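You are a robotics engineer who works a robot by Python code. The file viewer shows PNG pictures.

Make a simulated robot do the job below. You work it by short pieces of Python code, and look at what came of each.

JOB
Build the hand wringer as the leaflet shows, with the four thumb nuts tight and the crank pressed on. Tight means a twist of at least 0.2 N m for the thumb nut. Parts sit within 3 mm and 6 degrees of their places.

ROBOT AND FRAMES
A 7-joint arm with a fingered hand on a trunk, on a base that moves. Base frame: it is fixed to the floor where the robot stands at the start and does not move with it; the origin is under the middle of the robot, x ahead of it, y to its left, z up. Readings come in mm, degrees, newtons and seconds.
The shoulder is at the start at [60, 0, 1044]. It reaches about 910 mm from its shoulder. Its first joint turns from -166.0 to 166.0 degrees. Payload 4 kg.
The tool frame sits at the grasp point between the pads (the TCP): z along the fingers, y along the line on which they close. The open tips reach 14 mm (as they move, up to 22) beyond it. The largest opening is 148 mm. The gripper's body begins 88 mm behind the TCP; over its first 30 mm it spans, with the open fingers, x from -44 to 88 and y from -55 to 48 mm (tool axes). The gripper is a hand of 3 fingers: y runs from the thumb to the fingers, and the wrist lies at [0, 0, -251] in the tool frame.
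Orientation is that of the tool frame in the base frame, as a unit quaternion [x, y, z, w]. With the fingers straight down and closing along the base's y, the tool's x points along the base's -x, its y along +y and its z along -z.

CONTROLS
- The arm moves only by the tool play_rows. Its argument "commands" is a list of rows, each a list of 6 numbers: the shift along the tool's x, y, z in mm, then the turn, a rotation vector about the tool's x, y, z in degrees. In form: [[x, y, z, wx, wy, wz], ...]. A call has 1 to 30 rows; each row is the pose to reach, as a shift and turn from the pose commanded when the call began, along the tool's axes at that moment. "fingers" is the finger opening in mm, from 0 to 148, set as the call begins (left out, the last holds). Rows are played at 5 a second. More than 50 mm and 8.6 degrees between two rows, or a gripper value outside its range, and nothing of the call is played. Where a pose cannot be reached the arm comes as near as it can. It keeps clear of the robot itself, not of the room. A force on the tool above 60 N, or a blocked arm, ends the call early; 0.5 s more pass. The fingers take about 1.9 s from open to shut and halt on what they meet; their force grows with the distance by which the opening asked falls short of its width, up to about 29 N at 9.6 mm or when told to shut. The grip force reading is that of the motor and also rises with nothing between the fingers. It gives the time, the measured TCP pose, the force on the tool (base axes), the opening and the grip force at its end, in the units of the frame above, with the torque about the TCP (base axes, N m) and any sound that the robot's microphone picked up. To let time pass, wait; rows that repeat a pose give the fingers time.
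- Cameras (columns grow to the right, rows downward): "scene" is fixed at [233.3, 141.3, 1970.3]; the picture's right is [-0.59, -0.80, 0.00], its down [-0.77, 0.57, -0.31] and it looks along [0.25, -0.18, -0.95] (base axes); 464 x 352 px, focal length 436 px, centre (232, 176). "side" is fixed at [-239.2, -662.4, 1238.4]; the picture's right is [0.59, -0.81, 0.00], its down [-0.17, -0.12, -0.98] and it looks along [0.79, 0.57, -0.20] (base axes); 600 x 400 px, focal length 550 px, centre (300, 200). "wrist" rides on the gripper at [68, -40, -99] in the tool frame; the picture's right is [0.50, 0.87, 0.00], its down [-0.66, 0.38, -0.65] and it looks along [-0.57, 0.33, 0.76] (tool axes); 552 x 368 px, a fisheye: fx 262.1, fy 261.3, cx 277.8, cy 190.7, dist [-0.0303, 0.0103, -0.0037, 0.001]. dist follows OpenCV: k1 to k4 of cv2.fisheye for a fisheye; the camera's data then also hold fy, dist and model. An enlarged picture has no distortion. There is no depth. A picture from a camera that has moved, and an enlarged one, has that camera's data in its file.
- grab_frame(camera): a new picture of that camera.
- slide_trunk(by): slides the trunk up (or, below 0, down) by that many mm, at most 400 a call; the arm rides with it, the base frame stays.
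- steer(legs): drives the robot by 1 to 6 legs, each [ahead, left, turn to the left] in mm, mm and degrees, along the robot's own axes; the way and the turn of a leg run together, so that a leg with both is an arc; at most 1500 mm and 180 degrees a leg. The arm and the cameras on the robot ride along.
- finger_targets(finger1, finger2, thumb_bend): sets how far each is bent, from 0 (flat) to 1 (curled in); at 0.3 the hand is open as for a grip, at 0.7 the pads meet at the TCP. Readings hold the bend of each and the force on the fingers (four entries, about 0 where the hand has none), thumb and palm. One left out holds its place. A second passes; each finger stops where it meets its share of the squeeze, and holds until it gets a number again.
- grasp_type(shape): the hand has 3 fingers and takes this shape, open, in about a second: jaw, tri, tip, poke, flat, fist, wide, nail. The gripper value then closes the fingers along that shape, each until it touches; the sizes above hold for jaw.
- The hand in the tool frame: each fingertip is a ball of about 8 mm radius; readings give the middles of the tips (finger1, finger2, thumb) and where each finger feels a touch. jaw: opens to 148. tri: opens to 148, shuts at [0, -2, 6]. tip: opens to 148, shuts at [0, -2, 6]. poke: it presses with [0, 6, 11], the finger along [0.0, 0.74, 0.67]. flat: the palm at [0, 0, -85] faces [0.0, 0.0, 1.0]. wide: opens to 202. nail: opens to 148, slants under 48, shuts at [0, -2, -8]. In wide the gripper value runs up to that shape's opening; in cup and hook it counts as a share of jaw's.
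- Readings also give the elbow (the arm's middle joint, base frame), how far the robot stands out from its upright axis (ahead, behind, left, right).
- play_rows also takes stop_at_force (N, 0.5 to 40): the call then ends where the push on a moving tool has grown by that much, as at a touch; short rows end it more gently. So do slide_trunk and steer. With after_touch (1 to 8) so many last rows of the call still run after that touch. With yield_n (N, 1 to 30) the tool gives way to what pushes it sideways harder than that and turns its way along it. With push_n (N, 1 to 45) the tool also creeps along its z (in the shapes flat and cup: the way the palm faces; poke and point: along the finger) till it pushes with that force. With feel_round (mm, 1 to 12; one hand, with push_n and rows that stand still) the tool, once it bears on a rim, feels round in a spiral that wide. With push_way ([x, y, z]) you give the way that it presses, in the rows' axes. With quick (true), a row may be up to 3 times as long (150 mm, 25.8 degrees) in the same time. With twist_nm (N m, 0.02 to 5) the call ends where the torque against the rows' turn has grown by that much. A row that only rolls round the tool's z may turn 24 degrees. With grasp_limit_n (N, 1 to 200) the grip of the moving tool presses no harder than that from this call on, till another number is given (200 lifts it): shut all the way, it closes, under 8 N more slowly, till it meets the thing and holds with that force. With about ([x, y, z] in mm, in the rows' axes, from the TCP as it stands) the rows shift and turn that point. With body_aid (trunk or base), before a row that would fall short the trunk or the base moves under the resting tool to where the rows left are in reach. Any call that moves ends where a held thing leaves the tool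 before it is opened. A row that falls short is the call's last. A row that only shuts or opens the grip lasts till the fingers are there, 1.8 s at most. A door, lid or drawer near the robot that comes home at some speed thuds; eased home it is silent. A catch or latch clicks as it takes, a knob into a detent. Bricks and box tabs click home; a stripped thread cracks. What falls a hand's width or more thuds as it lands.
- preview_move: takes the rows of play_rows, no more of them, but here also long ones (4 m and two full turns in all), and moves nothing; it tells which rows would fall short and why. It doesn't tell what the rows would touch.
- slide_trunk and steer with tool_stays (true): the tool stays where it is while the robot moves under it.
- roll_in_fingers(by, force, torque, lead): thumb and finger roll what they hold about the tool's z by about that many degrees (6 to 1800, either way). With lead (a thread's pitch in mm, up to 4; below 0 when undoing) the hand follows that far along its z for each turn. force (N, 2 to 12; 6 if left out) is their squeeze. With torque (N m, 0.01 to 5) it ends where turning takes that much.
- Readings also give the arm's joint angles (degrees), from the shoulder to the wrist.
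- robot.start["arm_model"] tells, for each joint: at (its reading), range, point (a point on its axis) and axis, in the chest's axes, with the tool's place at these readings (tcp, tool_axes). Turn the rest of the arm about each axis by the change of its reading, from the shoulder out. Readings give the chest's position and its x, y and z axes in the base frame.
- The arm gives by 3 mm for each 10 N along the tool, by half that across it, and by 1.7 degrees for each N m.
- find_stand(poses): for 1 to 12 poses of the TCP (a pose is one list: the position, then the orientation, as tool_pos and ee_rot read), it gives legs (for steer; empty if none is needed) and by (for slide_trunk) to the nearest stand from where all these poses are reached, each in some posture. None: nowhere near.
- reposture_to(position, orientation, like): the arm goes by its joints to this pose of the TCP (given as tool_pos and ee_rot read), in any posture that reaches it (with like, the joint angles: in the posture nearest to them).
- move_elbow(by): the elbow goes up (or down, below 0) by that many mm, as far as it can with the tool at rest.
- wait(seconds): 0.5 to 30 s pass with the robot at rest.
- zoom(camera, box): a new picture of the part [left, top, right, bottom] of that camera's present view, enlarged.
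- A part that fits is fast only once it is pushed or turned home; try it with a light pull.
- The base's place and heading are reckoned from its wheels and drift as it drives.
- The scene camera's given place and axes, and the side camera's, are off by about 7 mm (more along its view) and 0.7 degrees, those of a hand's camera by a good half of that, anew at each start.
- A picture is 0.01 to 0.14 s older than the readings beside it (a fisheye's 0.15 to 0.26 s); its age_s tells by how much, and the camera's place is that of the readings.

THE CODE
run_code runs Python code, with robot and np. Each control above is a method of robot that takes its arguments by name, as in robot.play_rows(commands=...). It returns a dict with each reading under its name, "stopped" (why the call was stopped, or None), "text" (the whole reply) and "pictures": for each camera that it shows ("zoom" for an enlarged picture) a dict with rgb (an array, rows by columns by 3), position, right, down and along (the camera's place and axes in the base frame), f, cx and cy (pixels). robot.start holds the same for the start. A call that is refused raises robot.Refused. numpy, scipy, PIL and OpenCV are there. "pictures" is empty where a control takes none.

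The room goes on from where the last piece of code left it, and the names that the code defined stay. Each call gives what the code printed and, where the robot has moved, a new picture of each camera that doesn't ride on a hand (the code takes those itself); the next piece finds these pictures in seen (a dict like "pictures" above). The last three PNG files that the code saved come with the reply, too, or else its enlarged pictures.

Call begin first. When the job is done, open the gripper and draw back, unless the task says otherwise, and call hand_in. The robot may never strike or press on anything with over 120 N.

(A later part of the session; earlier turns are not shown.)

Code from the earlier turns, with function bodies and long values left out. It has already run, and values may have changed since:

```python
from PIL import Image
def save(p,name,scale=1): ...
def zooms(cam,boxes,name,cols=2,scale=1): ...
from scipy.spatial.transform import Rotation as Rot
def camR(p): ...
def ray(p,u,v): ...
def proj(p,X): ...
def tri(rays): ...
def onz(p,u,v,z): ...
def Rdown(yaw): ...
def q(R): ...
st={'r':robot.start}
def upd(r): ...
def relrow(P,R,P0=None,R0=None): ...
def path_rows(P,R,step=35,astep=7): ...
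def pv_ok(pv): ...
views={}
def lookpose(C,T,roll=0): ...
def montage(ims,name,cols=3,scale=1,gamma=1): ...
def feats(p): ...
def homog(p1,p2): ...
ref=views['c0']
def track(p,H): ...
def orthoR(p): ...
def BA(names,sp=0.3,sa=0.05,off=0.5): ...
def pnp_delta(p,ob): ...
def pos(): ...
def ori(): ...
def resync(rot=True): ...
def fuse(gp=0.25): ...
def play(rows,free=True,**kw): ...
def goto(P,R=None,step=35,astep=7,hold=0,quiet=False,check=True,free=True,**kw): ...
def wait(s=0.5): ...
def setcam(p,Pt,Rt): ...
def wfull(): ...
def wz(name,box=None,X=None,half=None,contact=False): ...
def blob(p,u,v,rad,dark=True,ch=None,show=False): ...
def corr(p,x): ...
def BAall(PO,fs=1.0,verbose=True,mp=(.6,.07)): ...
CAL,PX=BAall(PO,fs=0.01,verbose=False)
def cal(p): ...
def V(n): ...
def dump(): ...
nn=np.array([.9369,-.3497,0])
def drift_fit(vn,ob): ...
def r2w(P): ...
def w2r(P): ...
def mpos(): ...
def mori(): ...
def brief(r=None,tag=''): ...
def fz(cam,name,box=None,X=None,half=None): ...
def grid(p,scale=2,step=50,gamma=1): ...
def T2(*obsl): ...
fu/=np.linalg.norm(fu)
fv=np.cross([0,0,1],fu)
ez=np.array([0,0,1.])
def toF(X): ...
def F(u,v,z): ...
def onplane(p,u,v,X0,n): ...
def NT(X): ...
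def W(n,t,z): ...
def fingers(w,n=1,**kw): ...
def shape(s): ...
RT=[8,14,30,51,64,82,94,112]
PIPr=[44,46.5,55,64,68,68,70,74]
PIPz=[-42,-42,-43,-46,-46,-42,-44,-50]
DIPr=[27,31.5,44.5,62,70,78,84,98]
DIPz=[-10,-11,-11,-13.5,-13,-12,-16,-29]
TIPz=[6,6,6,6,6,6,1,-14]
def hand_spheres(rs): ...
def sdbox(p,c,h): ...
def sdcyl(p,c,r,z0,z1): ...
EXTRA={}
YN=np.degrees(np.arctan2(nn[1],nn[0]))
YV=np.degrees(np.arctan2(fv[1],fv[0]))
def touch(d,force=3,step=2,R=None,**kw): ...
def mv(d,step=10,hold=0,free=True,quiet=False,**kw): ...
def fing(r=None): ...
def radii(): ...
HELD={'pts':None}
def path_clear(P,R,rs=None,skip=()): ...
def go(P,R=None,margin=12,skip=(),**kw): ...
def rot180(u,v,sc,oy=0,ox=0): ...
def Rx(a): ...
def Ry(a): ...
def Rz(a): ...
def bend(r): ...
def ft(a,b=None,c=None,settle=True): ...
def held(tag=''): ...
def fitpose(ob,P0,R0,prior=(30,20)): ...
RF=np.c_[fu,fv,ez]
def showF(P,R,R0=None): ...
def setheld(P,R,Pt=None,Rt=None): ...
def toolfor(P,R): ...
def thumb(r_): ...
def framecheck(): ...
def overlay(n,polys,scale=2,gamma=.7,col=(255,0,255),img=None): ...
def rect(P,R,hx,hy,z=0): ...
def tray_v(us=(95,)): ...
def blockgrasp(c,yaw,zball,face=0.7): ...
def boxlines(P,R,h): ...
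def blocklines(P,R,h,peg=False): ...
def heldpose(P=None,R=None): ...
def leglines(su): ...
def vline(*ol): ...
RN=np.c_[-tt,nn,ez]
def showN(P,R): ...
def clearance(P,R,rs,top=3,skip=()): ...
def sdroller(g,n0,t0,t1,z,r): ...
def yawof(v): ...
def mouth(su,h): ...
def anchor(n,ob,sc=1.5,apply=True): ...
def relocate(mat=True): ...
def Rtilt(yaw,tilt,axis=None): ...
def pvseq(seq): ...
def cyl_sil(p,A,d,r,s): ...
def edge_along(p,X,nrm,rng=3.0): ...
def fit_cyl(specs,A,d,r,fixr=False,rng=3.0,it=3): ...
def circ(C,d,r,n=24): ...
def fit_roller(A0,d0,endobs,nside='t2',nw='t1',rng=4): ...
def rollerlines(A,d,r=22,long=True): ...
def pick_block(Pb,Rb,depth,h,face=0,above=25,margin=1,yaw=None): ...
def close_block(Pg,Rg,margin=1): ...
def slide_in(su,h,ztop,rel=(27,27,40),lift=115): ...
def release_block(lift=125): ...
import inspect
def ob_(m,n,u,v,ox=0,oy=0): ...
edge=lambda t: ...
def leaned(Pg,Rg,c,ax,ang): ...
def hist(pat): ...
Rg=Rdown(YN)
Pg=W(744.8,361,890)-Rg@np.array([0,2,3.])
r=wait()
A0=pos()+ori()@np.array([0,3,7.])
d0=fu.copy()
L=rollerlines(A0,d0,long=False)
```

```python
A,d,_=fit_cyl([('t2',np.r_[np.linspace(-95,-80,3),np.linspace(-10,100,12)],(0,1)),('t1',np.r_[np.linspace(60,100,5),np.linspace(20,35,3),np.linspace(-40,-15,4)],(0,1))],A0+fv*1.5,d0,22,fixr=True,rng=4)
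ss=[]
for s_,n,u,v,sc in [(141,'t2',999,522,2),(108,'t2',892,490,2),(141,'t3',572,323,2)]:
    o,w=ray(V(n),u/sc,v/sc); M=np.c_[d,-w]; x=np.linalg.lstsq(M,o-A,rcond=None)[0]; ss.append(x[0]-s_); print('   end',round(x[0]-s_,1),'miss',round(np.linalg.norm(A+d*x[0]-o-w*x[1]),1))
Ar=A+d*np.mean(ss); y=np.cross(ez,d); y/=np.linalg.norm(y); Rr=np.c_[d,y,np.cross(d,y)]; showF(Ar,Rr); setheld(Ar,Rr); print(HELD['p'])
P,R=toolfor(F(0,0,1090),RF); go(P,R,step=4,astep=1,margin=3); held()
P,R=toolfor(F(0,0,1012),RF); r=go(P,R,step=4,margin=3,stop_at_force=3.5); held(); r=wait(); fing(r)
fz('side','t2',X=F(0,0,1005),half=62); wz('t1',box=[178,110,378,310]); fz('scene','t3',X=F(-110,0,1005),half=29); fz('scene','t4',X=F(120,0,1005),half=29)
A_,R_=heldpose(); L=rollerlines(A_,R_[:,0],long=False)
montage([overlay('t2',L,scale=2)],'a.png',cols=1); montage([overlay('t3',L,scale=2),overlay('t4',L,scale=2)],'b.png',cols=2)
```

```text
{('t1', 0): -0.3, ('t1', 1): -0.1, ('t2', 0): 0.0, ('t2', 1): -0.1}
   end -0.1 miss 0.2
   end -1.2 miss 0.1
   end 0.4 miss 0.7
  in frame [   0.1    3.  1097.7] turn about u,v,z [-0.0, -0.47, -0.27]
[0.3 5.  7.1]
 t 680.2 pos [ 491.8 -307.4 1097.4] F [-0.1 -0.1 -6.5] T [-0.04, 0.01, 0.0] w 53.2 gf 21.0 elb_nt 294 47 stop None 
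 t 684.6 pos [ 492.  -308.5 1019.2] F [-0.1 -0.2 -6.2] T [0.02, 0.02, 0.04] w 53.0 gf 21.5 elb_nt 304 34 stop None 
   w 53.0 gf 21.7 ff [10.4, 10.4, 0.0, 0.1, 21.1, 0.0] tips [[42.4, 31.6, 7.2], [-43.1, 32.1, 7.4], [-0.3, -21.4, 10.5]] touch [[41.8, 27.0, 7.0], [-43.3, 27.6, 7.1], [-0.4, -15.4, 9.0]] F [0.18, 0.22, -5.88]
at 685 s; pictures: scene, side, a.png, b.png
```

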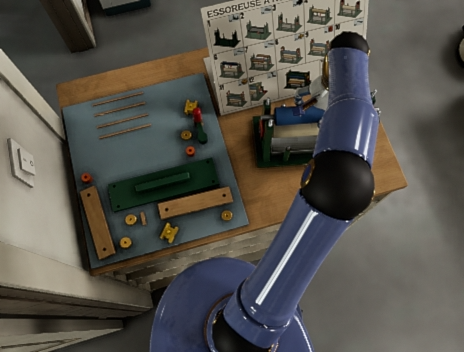

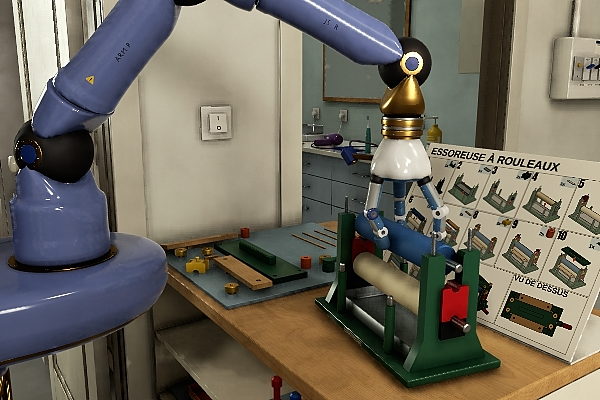

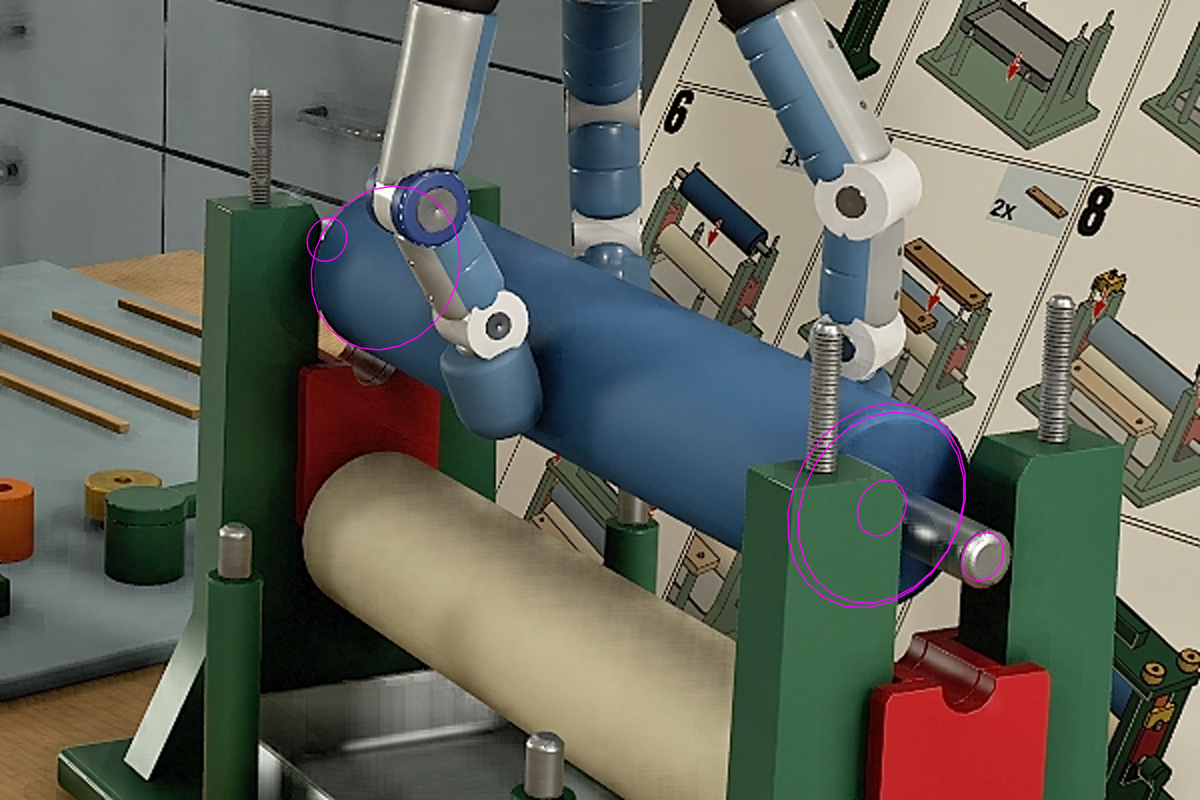

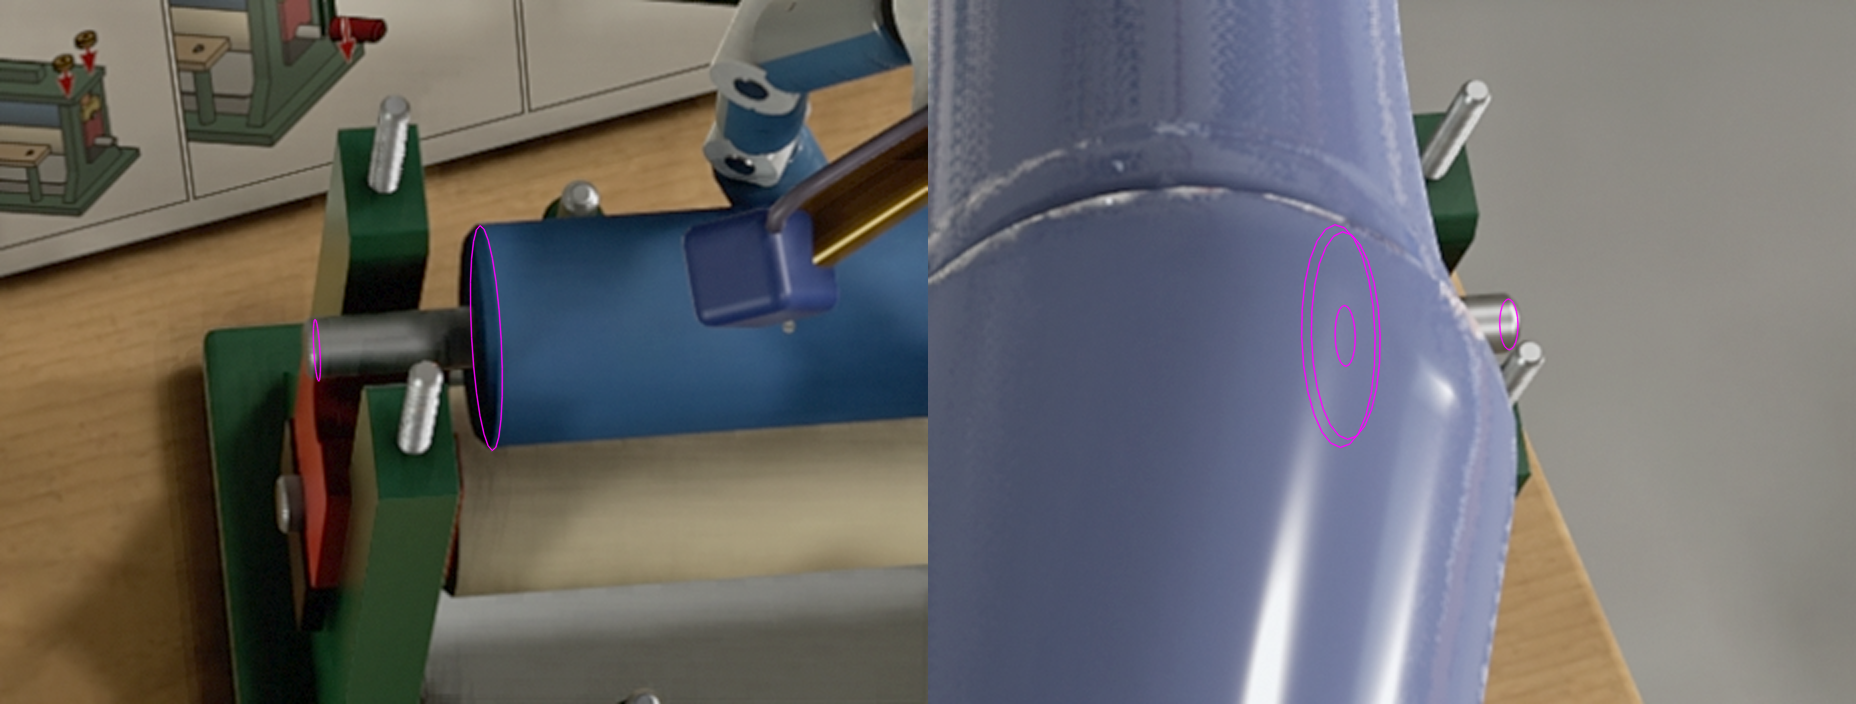

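```python
P,R=toolfor(F(0.4,0,990),RF); r=go(P,R,step=2,margin=3,stop_at_force=3,free=False); held()
if not r['stopped']:
    r=touch([0,0,-9],force=3,step=0.6)
r=wait(); fing(r); print(toF(heldpose(mpos(),ori())[0]))
for k in range(4):
    if r['mean force'][2]>-1: break
    mv([0,0,-1],hold=1,quiet=True,free=False); r=wait(); print(r['mean force'],r['wrist_torque'],toF(heldpose(mpos(),ori())[0]))
fz('side','t2',X=F(125,0,975),half=33); fz('scene','t3',X=F(-110,0,985),half=29)
L=rollerlines(F(0,0,985),fu,long=False); montage([overlay('t2',L,scale=1.5,gamma=.5),overlay('t3',L,scale=1.7,gamma=.5)],'a.png',cols=2)
```

```text
t 687.8 pos [ 489.9 -306.9  998.1] F [-0.5  0.  -5.7] T [-0.01, 0.05, -0.01] w 53.0 gf 21.0 elb_nt 306 27 stop None 
 t 690.9 pos [ 492.1 -308.   993.4] F [-0.7  0.9 -4.3] T [-0.02, 0.03, -0.04] w 52.9 gf 20.8 elb_nt 310 23 stop stopped in row 13: the force on the tool changed by as much as was asked; the commanded pose now lies on the row's line, as far along as the tool got {'stopped in row 13': "the force on the tool changed by as much as was asked; the commanded pose now lies on the row's line, as far along as the tool got"}
   w 52.9 gf 21.2 ff [10.3, 10.3, 0.0, 0.0, 21.4, 0.0] tips [[42.4, 31.6, 7.2], [-43.1, 32.1, 7.4], [-0.3, -21.4, 10.5]] touch [[42.2, 27.4, 7.9], [-42.6, 27.8, 6.8], [0.3, -16.1, 8.5]] F [-0.54, 0.72, -4.28]
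[  0.1   0.9 986.3]
[-0.48, 0.58, -4.46] [-0.03, 0.04, -0.03] [  0.1   0.9 986.4]
[-0.56, 0.69, -0.31] [-0.02, 0.03, 0.03] [  0.1   0.9 986.1]
at 693 s; pictures: scene, side, a.png
```

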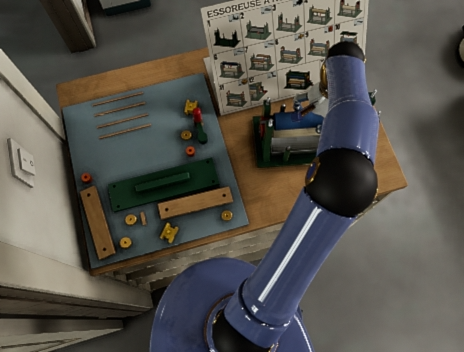

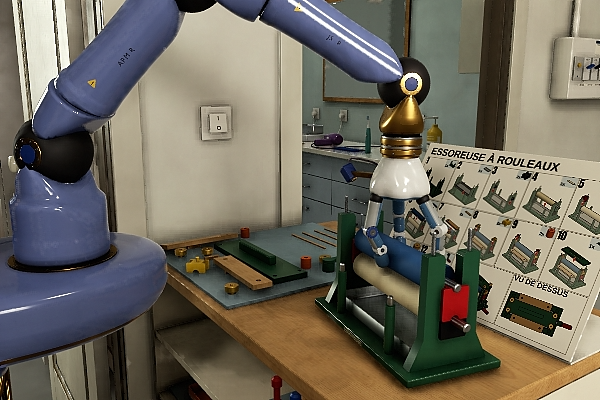

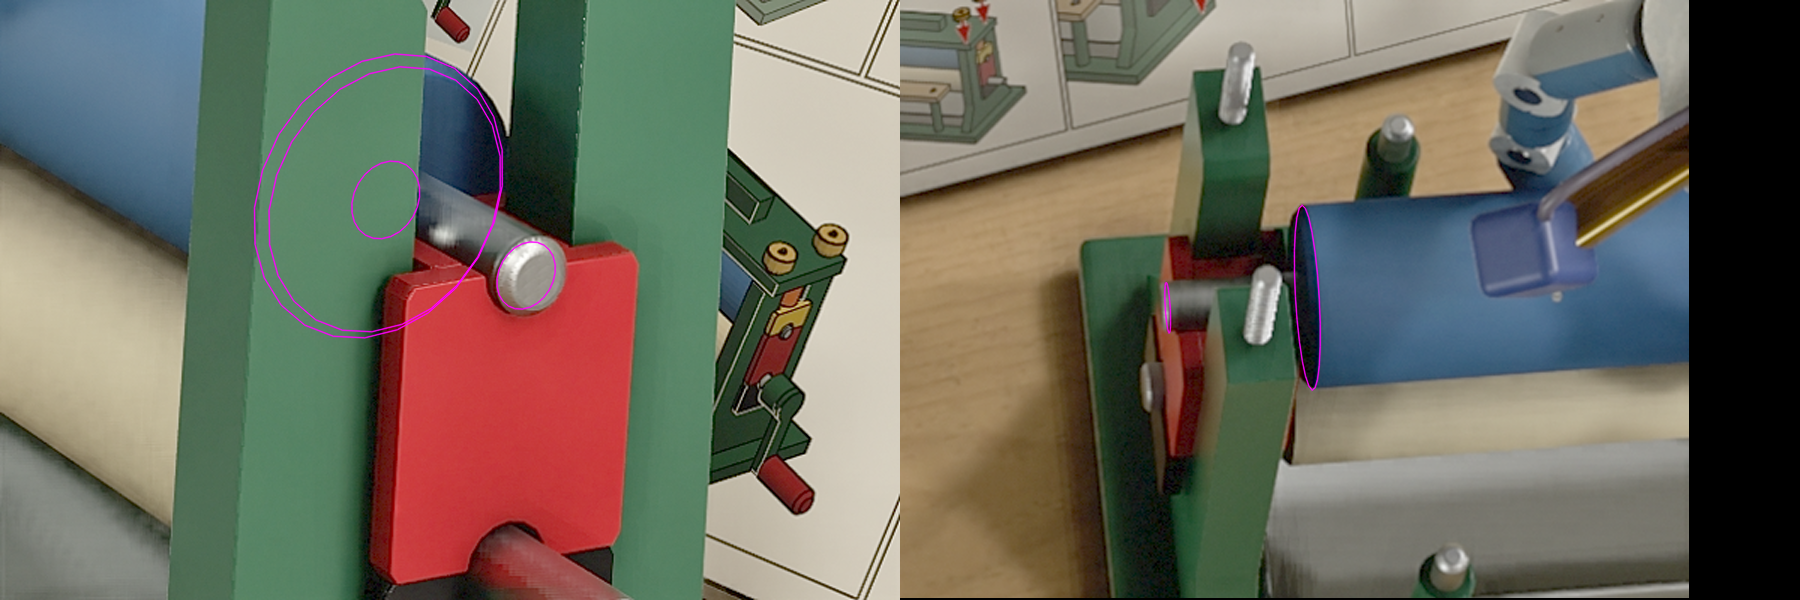

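```python
r=ft(bend(72),bend(72),bend(24)); fing(r); brief(r)
r=ft(bend(76),bend(76),bend(36)); fing(r)
if max(r['finger forces'])<0.5:
    r=go(pos()+[0,0,40],step=4,margin=2,stop_at_force=3); fing(r)
    go(pos()+[0,0,75],step=20,margin=3)
    EXTRA['blueF']=lambda f,g: np.minimum(sdcyl(f[:,[1,2,0]],[0,985],22,-108,108),sdcyl(f[:,[1,2,0]],[0,985],6,-143,143))
    go(W(560,200,1120),Rdown(YN))
fz('side','t2',X=F(0,0,970),half=66); framecheck()
print({k:NT(PX[k]) for k in PX if k[0]!='L'})
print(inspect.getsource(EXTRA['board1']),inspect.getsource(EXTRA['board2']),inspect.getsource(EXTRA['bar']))
montage([overlay('t2',L,scale=2,gamma=.6)],'a.png',cols=1)
```

```text
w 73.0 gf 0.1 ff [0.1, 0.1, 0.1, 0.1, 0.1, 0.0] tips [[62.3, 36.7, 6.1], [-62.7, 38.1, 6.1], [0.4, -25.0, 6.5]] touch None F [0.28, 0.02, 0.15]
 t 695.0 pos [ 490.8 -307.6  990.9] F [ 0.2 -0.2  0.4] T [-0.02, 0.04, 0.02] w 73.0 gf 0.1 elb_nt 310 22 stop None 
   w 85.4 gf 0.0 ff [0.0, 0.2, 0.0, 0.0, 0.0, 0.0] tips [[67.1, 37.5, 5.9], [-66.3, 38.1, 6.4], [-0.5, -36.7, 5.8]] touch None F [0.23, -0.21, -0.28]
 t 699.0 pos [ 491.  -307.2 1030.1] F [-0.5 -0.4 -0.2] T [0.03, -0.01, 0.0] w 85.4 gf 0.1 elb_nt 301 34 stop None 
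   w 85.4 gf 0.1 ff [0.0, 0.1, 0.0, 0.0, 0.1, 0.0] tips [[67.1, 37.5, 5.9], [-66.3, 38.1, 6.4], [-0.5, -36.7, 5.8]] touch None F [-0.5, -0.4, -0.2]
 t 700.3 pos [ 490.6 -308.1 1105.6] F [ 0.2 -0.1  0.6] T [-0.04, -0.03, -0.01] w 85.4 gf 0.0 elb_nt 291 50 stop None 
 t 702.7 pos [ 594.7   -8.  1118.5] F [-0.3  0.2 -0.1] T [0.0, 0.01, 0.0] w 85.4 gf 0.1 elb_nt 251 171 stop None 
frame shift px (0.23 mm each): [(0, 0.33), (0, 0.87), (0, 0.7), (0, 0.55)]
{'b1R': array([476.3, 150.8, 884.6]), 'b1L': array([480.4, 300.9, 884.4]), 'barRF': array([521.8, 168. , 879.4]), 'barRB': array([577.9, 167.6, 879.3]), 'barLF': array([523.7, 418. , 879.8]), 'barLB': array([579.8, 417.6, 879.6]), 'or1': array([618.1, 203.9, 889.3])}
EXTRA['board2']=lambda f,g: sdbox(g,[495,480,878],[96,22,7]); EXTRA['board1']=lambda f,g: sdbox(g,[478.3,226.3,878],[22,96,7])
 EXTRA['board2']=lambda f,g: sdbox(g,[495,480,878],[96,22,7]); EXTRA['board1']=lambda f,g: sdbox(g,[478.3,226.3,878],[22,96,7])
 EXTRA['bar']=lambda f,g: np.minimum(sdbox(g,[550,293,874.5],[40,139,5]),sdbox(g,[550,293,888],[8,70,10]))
at 703 s; pictures: scene, side, a.png
```

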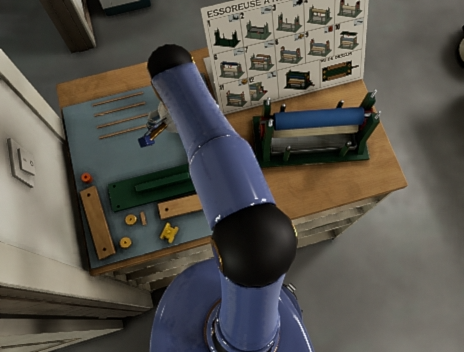

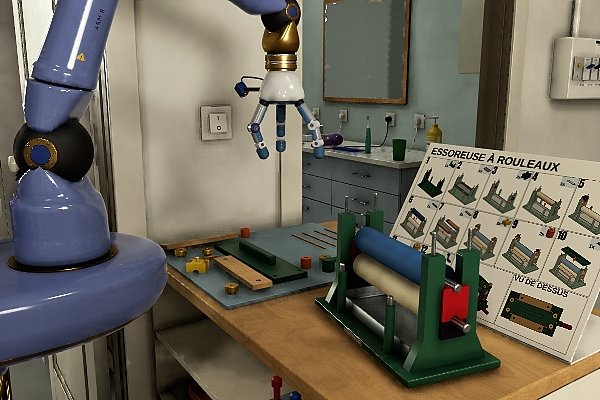

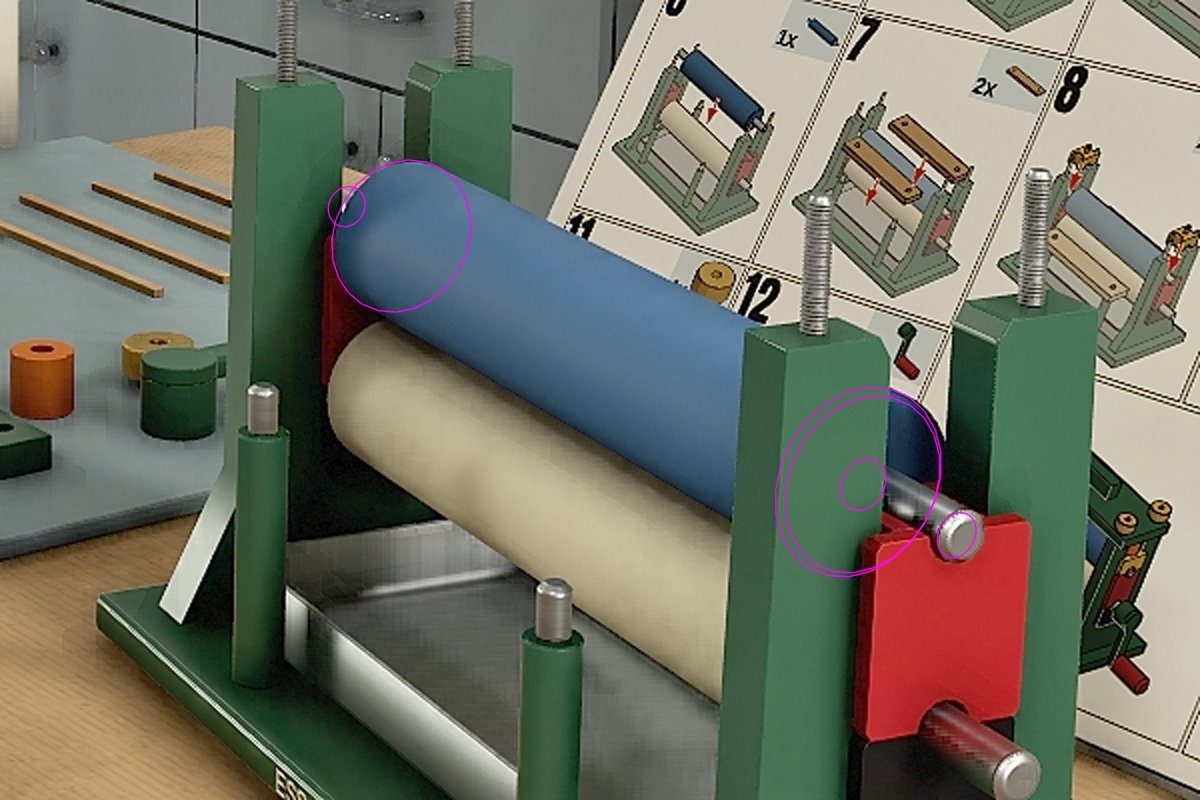

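```python
b1=W(478.3,225.8,884.5)
fz('side','s1',X=b1,half=33); 
go(W(500,200,1020),Rdown(YN)); wait(); wz('b1a',X=b1,half=130)
go(W(470,250,1020),Rdown(YN+180-20)) if False else None
go(W(520,230,1020),Rdown(YN+70)); wait(); wz('b1b',X=b1,half=150)
montage([views['b1a'],views['b1b'],views['s1']],'a.png',cols=3,scale=1.05,gamma=.7)
print([k for k in views])
```

```text
off by [-2.9  4.1 -1.4] [-0.2  0.1 -0. ]
 t 703.9 pos [ 535.4   16.7 1018.6] F [ 0.7  0.  -0.1] T [0.04, 0.0, 0.02] w 85.4 gf 0.1 elb_nt 243 174 stop None 
  off by [ 1.4 -4.1  2.1] [ 0.1 -0.3 -0. ]
 t 707.1 pos [ 569.    29.6 1022.1] F [-0.6 -0.4  0.2] T [-0.01, -0.02, 0.01] w 85.4 gf 0.0 elb_nt 265 148 stop None 
['c0', 'c1', 'c2', 'c3', 'c4', 'c5', 'c7', 'c9', 't0', 't1', 't2', 't3', 't4', 't5', 't6', 't7', 'm0', 'm1', 'm2', 'm3', 'm4', 'm5', 'm6', 'sL', 'sM', 'dL', 'dM', 'tmp', 'tmp2', 'n0', 'n1', 'n2', 'n3', 'n4', 'n5', 'dRtop', 'dLtop', 'sRtop', 'sLtop', 'dRlow', 'dLlow', 'sRlow', 'sLlow', 'sT1', 'sT2', 'sR1', 'sR2', 'dT1', 'sB1', 'sB2', 'tmp3', 'tmp4', 'k0', 'k1', 'k2', 'w1', 'w2', 'w3', 'd1', 'r0', 'r1', 'sN', 'dN', 'sFar', 's1', 'b1a', 'b1b']
at 708 s; pictures: scene, side, a.png
```

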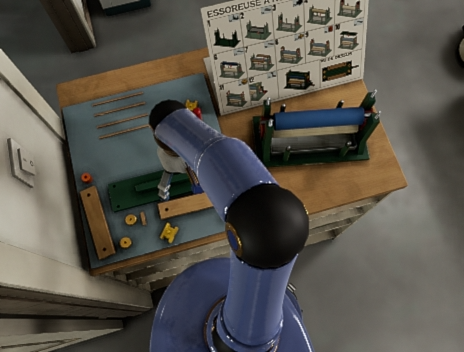

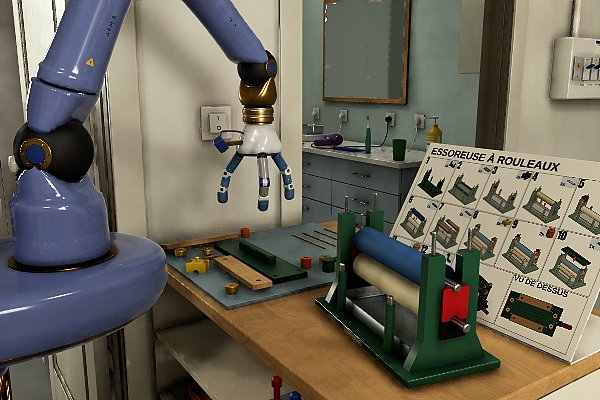

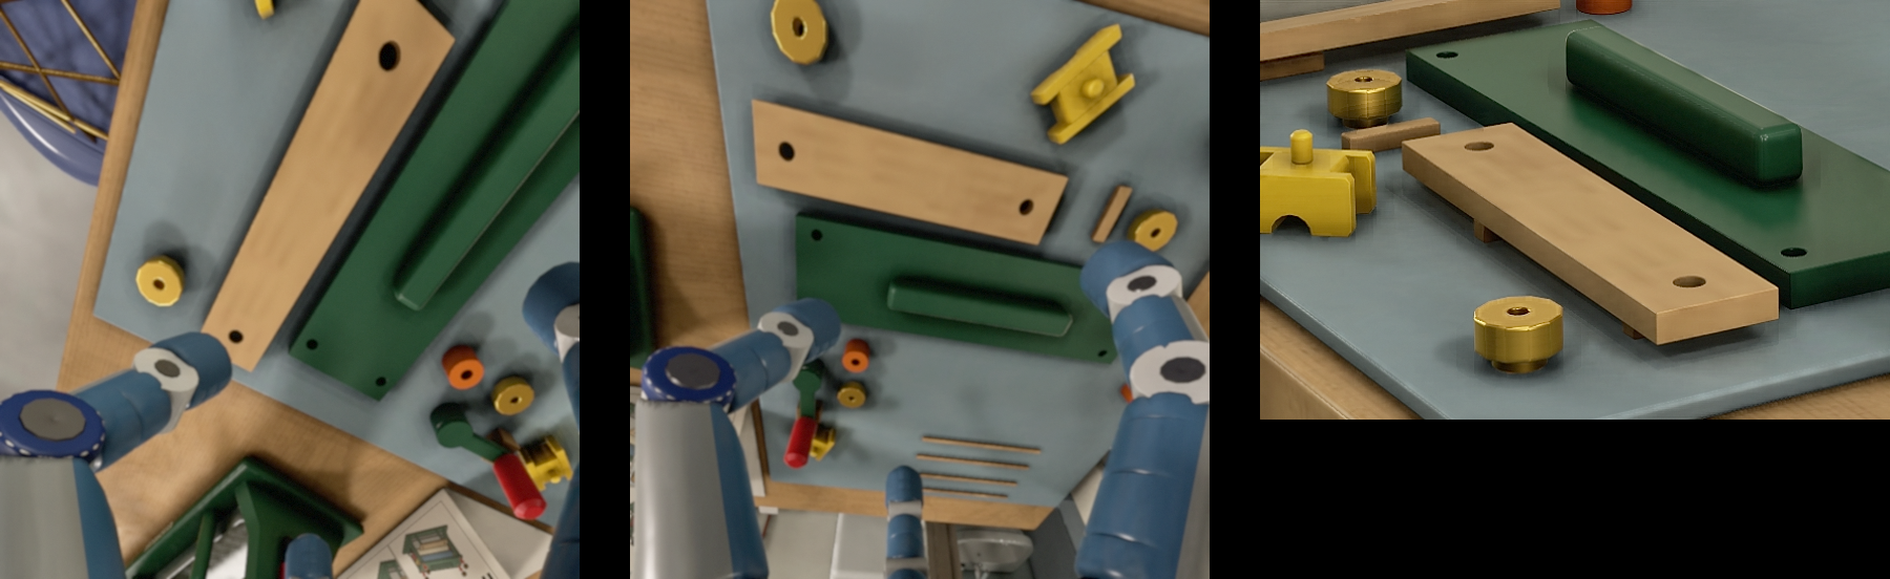

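```python
for nm,(u,v) in dict(FR=(1657,313),BR=(1779,288),FL=(1402,143),BL=(1513,124),hR=(1689,281),hL=(1479,146)).items():
    print(nm,NT(onz(V('s1'),(u-1260)/1.05,v/1.05,884.5)))
for nm,(u,v) in dict(FR=(752,99),BR=(757,182),FL=(1067,177),BL=(1039,245),hR=(787,151),hL=(1026,207)).items():
    print(nm,NT(onz(V('b1b'),(u-630)/1.05,v/1.05,884.5)))
print(NT(onplane(V('s1'),(1658-1260)/1.05,345/1.05,onz(V('s1'),(1657-1260)/1.05,313/1.05,884.5),nn)) if True else '')
print(ref.shape if hasattr(ref,'shape') else type(ref))
p=fz('side','t2',box=[405,205,495,265]); p2=fz('side','t3',box=[485,275,590,345])
montage([p,p2],'a.png',cols=2,scale=1.5,gamma=.8)
```

```text
FR [456.3 133.7 884.5]
BR [495.8 132.2 884.5]
FL [460.8 317.8 884.5]
BL [500.5 316.3 884.5]
hR [476.7 151.7 884.5]
hL [480.6 301.  884.5]
FR [455.  132.1 884.5]
BR [494.3 130.8 884.5]
FL [459.6 317.2 884.5]
BL [500.1 318.1 884.5]
hR [475.2 149.6 884.5]
hL [479.4 299.4 884.5]
[456.3 133.5 874.9]
<class 'dict'>
at 708 s; pictures: a.png
```

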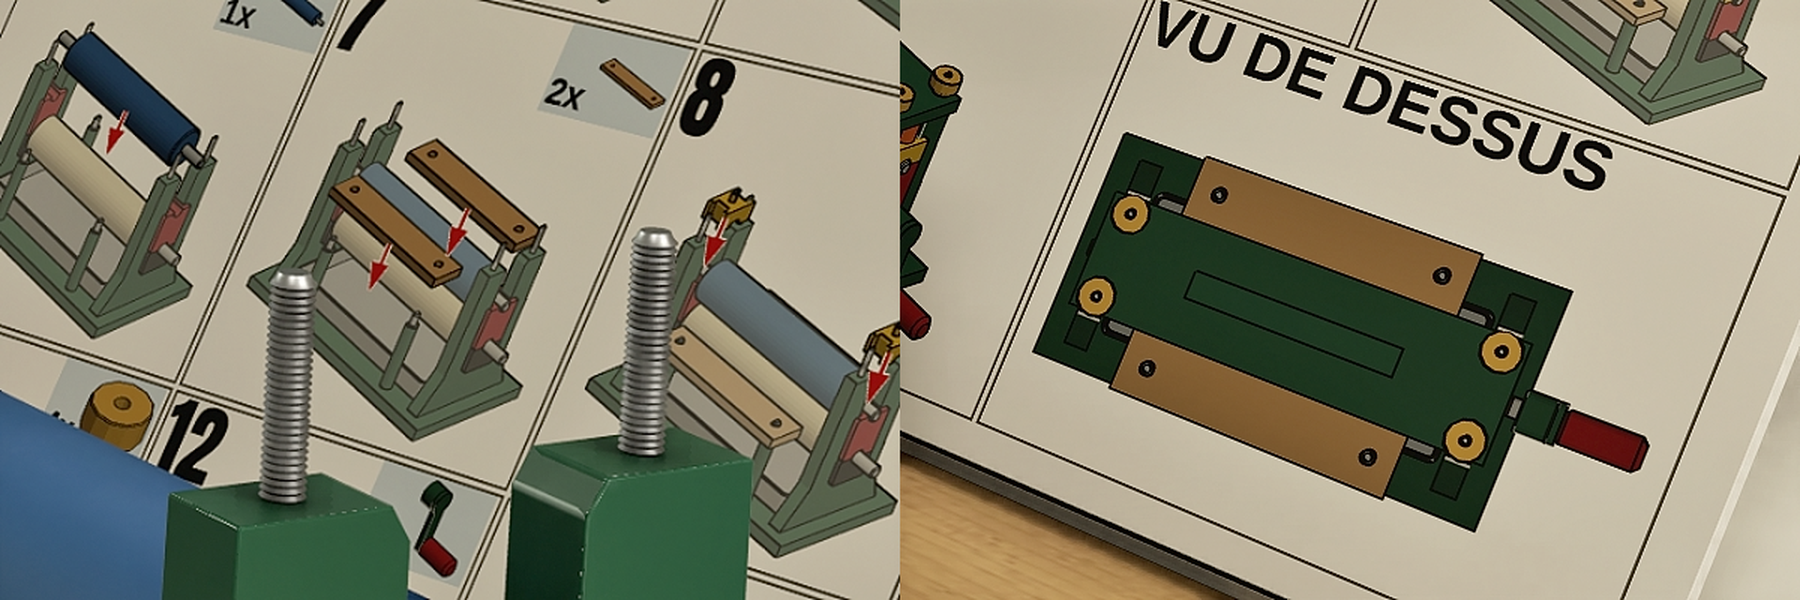

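```python
print(RT);print(PIPr,PIPz);print(DIPr,DIPz);print(TIPz)
EXTRA.pop('tray',None)
def boardgrip(rf,tilt,zb=-4.5):
    """hand pose in board coords (x long, y toward the two fingers, z up, origin top centre)"""
    I=lambda T,r:np.interp(r,RT,T)
    R=Rot.from_rotvec([np.radians(tilt),0,0]).as_matrix()@np.c_[[-1,0,0],[0,1,0],[0,0,-1.]]
    f=R@np.array([0,rf/2,I(TIPz,rf)])
    from scipy.optimize import brentq
    rt=brentq(lambda r:(f-R@np.array([0,-r,I(TIPz,r)]))[1]-56,-20,80); t=R@np.array([0,-rt,I(TIPz,rt)])
    P=np.array([0,0,zb])-(f+t)/2; return P,R,rt,(P+f)[2],(P+t)[2]
for rf in(70,80,86,92,98):
  for tilt in(0,3,6,9):
    P,R,rt,zf,zt=boardgrip(rf,tilt)
    out=[]
    for ztop in(954.5,961,967.5,975):
        c=clearance(F(0,-57.8,ztop)+RF@P,RF@R,[rf,rf,max(rt,9)],1,skip=('post-1-1','post+1-1'))[0]; out.append(c)
    print(rf,tilt,'rt %.1f zf %.1f zt %.1f'%(rt,zf,zt),out)
```

```text
[8, 14, 30, 51, 64, 82, 94, 112]
[44, 46.5, 55, 64, 68, 68, 70, 74] [-42, -42, -43, -46, -46, -42, -44, -50]
[27, 31.5, 44.5, 62, 70, 78, 84, 98] [-10, -11, -11, -13.5, -13, -12, -16, -29]
[6, 6, 6, 6, 6, 6, 1, -14]
70 0 rt 21.0 zf -4.5 zt -4.5 [(-2.3, 'blueF', 1), (-2.4, 'blueF', 11), (-2.5, 'blueF', 11), (-2.2, 'blueF', 11)]
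70 3 rt 21.1 zf -3.0 zt -6.0 [(-0.7, 'blueF', 11), (-1.0, 'blueF', 1), (-1.5, 'blueF', 11), (-1.2, 'blueF', 2)]
70 6 rt 21.3 zf -1.6 zt -7.4 [(0.8, 'blueF', 1), (0.0, 'blueF', 1), (-0.6, 'blueF', 11), (-0.4, 'blueF', 2)]
70 9 rt 21.7 zf -0.1 zt -8.9 [(2.0, 'blueF', 11), (0.9, 'blueF', 11), (0.4, 'blueF', 12), (0.1, 'blueF', 12)]
80 0 rt 16.0 zf -4.5 zt -4.5 [(1.3, 'creamF', 12), (1.0, 'blueF', 11), (0.5, 'blueF', 1), (0.2, 'blueF', 2)]
80 3 rt 16.1 zf -3.0 zt -6.0 [(1.8, 'creamF', 12), (2.1, 'blueF', 11), (1.3, 'blueF', 1), (0.7, 'blueF', 2)]
80 6 rt 16.3 zf -1.6 zt -7.4 [(2.3, 'creamF', 12), (3.0, 'blueF', 11), (2.0, 'blueF', 2), (1.0, 'blueF', 12)]
80 9 rt 16.7 zf -0.1 zt -8.9 [(2.9, 'creamF', 12), (3.7, 'blueF', 1), (2.5, 'blueF', 12), (1.1, 'blueF', 2)]
86 0 rt 13.0 zf -3.7 zt -5.3 [(1.5, 'creamF', 2), (2.8, 'blueF', 11), (2.0, 'blueF', 11), (1.1, 'blueF', 12)]
86 3 rt 13.2 zf -2.2 zt -6.8 [(2.1, 'creamF', 2), (3.8, 'blueF', 11), (2.6, 'blueF', 2), (1.4, 'blueF', 2)]
86 6 rt 13.5 zf -0.7 zt -8.3 [(2.6, 'creamF', 2), (4.4, 'blueF', 11), (3.0, 'blueF', 2), (1.4, 'blueF', 12)]
86 9 rt 14.0 zf 0.8 zt -9.8 [(3.3, 'creamF', 12), (4.9, 'blueF', 2), (3.2, 'blueF', 2), (1.2, 'blueF', 12)]
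92 0 rt 10.0 zf -2.4 zt -6.6 [(2.0, 'creamF', 12), (4.3, 'blueF', 1), (3.2, 'blueF', 2), (1.7, 'blueF', 12)]
92 3 rt 10.3 zf -0.9 zt -8.1 [(2.5, 'creamF', 12), (5.1, 'blueF', 11), (3.5, 'blueF', 12), (1.6, 'blueF', 2)]
92 6 rt 10.7 zf 0.5 zt -9.5 [(3.2, 'creamF', 12), (5.5, 'blueF', 2), (3.5, 'blueF', 2), (1.3, 'blueF', 12)]
92 9 rt 11.4 zf 2.0 zt -11.0 [(3.8, 'creamF', 12), (5.6, 'blueF', 2), (3.3, 'blueF', 12), (0.8, 'blueF', 12)]
98 0 rt 7.0 zf -0.3 zt -8.7 [(2.8, 'creamF', 2), (5.1, 'blueF', 2), (3.4, 'blueF', 12), (1.5, 'blueF', 12)]
98 3 rt 7.5 zf 1.1 zt -10.1 [(3.4, 'creamF', 2), (5.4, 'blueF', 12), (3.4, 'blueF', 12), (1.1, 'blueF', 2)]
98 6 rt 8.2 zf 2.6 zt -11.6 [(4.1, 'creamF', 2), (5.5, 'blueF', 2), (3.2, 'blueF', 2), (0.7, 'blueF', 2)]
98 9 rt 9.0 zf 4.2 zt -13.2 [(4.9, 'creamF', 12), (5.3, 'blueF', 2), (2.7, 'blueF', 12), (0.4, 'blueF', 12)]
at 708 s; pictures: none, as the robot has not moved
```

```python
def boardlines(P,R,th=9.5):
    return boxlines(P-R[:,2]*th/2,R,[92,20,th/2])+[circ(P+R[:,0]*s*75,R[:,2],4.7) for s in(-1,1)]
B1=W(478.3,225.3,884.5); RB1=Rz(-1.56)@RN
Rg=Rdown(yawof(RB1[:,1])); print(yawof(RB1[:,1]))
play([[0]*6],grasp_limit_n=8)
r=ft(bend(84),bend(84),bend(26)); fing(r)
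def tipsT(n=4):
    return np.mean([np.array(wait(.5)['fingertips']) for _ in range(n)],0)
T=tipsT(2); print(T)
fm=(T[0]+T[1])/2
def hand_at(yb,zb,B=B1,RB=RB1,R=Rg): return np.r_[(B+RB[:,1]*yb)[:2],zb]-R@fm
go(hand_at(28.5,960),Rg); go(hand_at(28.5,900),Rg,step=10,margin=5); r=wait(); brief(r)
wz('t1',box=[128,0,428,300]); fz('side','t2',X=B1,half=33)
tips=[[pos()+ori()@t] for t in T]
montage([overlay('t1',boardlines(B1,RB1)+tips,scale=1.5),overlay('t2',boardlines(B1,RB1)+tips,scale=1.7)],'a.png',cols=2)
```

```text
-22.028200209049288
   w 83.9 gf 0.0 ff [0.0, 0.0, 0.0, 0.0, 0.0, 0.0] tips [[73.3, 41.9, 5.1], [-72.5, 42.2, 5.3], [0.2, -24.3, 4.6]] touch None F [0.18, 0.13, -0.07]
[[ 73.3  41.9   5.1]
 [-72.5  42.2   5.3]
 [  0.1 -23.5   4.2]]
 t 714.1 pos [514.6  49.2 963.5] F [0.2 0.2 0.2] T [0.03, -0.01, -0.01] w 82.8 gf 0.0 elb_nt 262 175 stop None 
 t 715.7 pos [515.2  50.  904.8] F [-0.1  0.  -0.8] T [0.02, 0.01, -0.03] w 82.8 gf 0.1 elb_nt 319 169 stop None 
 t 716.2 pos [515.1  49.9 905.1] F [ 0.1 -0.3  0.2] T [0.0, 0.01, 0.02] w 82.8 gf 0.1 elb_nt 319 169 stop None
at 716 s; pictures: scene, side
```

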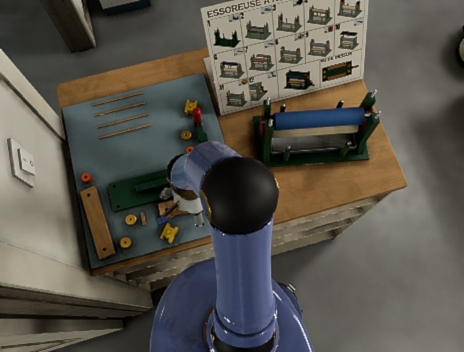

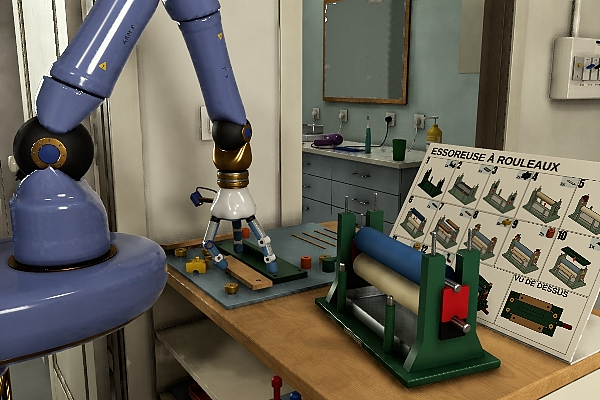

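```python
_montage=montage
def montage(ims,name,cols=3,scale=1,gamma=1):
    _montage(ims,name,cols,scale,gamma); im=Image.open(name)
    if max(im.size)>1990: print('too large',im.size); k=1900/max(im.size); im.resize((int(im.width*k),int(im.height*k)),Image.LANCZOS).save(name)
montage([overlay('t1',boardlines(B1,RB1)+tips,scale=1.5),overlay('t2',boardlines(B1,RB1)+tips,scale=1.55)],'a.png',cols=2)
```

```text
at 716 s; pictures: a.png
```

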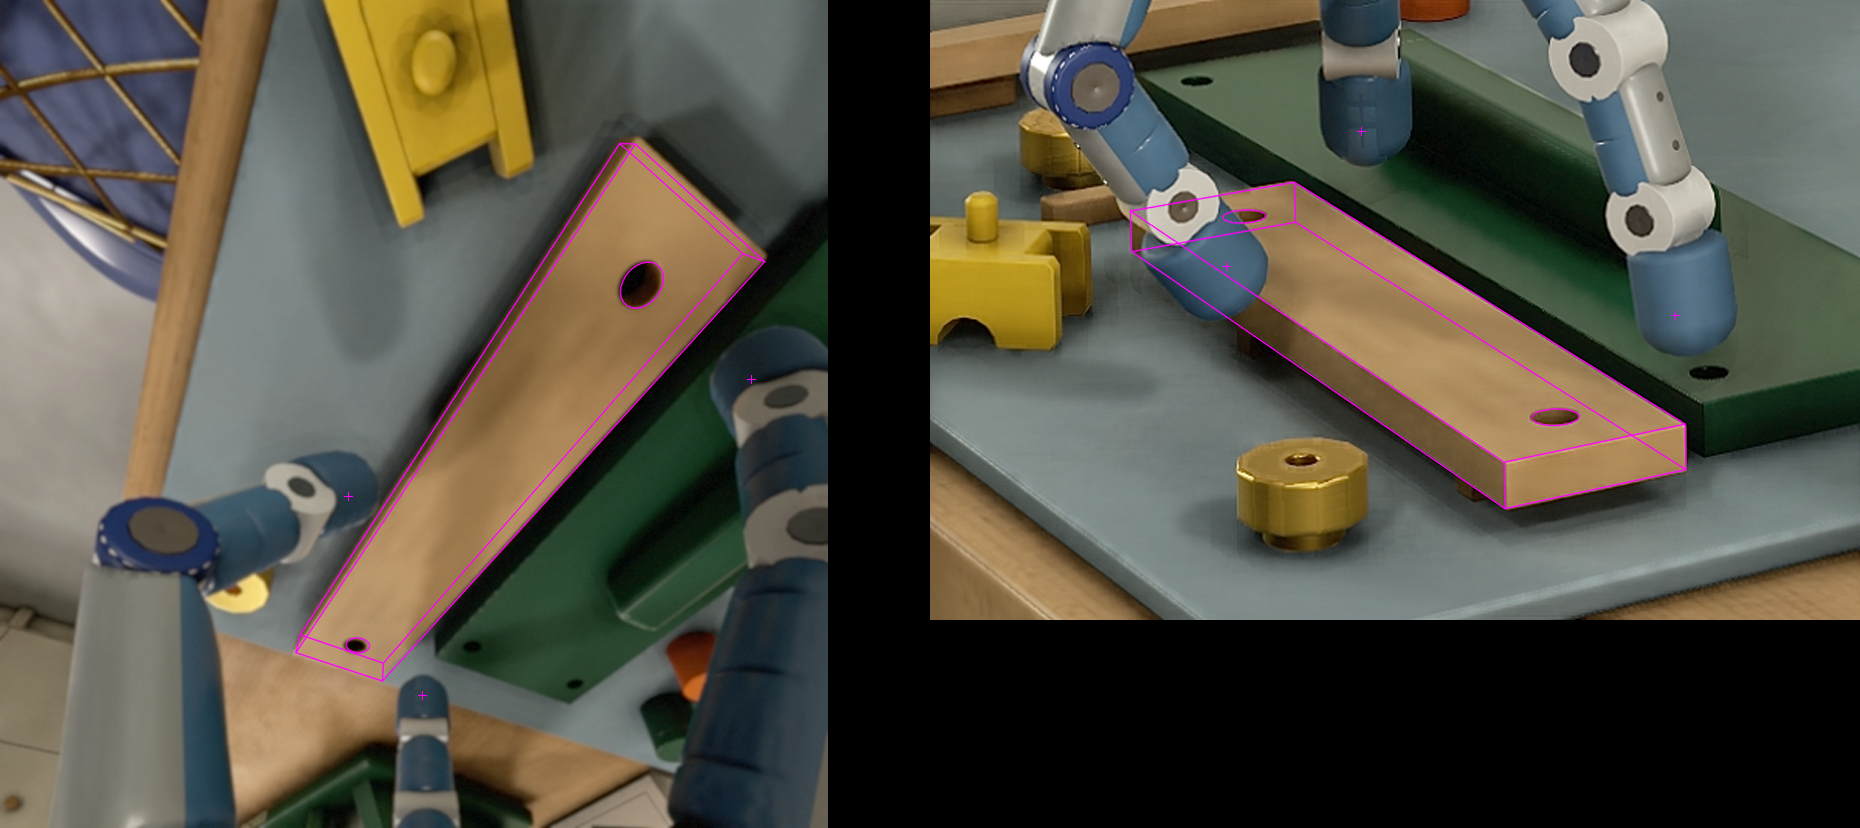

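```python
for yb,zb in((28.5,889),(26.5,887),(23.5,885.5),(21,883),(19.5,880.5)):
    r=go(hand_at(yb,zb),Rg,step=1.5,margin=-9,stop_at_force=2.5,quiet=True); r=wait(); print(yb,zb,NT(mpos()+ori()@fm),r['finger forces'],r['mean force'])
    if np.linalg.norm(r['mean force'])>2: break
wz('t1',box=[128,0,428,300]); fz('side','t2',X=B1,half=33)
B1n=B1-RB1[:,1]*8.5
montage([overlay('t1',boardlines(B1n,RB1),scale=1.5),overlay('t2',boardlines(B1n,RB1),scale=1.55)],'a.png',cols=2)
```

```text
28.5 889 [507.5 224.6 887.7] [0.0, 0.0, 0.1, 0.0, 0.0, 0.0] [0.26, -0.15, -0.39]
26.5 887 [504.4 224.2 888.2] [0.1, 0.2, 0.0, 0.0, 0.1, 0.0] [0.37, 0.08, 0.18]
23.5 885.5 [502.  223.8 884.6] [0.0, 0.0, 0.0, 0.1, 0.0, 0.0] [0.27, -0.16, 0.01]
Traceback (most recent call last):
  File "code126", line 2, in <module>
    r=go(hand_at(yb,zb),Rg,step=1.5,margin=-9,stop_at_force=2.5,quiet=True); r=wait(); print(yb,zb,NT(mpos()+ori()@fm),r['finger forces'],r['mean force'])
  File "code39", line 14, in go
    if c[0]<margin: raise RuntimeError('clearance %s'%(c,))
                    ^^^^^^^^^^^^^^^^^^^^^^^^^^^^^^^^^^^^^^^
RuntimeError: clearance (-10.0, 'board1', 12)
at 721 s; pictures: scene, side
```

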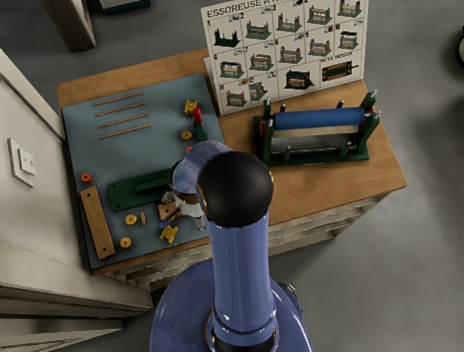

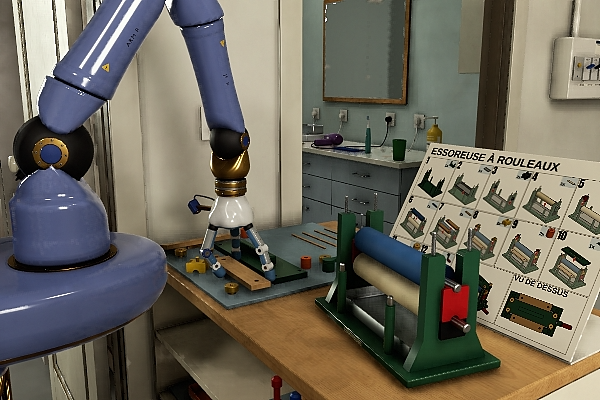

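```python
EXTRA.pop('board1')
for yb,zb in((21,883),(19.5,880.3)):
    r=go(hand_at(yb,zb),Rg,step=1.5,margin=-2,stop_at_force=2.5,quiet=True); r=wait(); print(yb,zb,NT(mpos()+ori()@fm),r['finger forces'],r['mean force'])
    if np.linalg.norm(r['mean force'])>2: break
wz('t1',box=[128,0,428,300]); fz('side','t2',X=B1,half=33)
B1n=B1-RB1[:,1]*8.5
montage([overlay('t1',boardlines(B1n,RB1),scale=1.5),overlay('t2',boardlines(B1n,RB1),scale=1.55)],'a.png',cols=2)
```

```text
21 883 [500.1 225.  882.1] [0.1, 0.2, 0.0, 0.0, 0.1, 0.0] [0.02, -0.22, -0.03]
19.5 880.3 [498.7 223.4 880.4] [0.1, 0.8, 0.1, 0.1, 0.1, 0.0] [0.05, -0.47, 0.2]
at 724 s; pictures: scene, side, a.png
```

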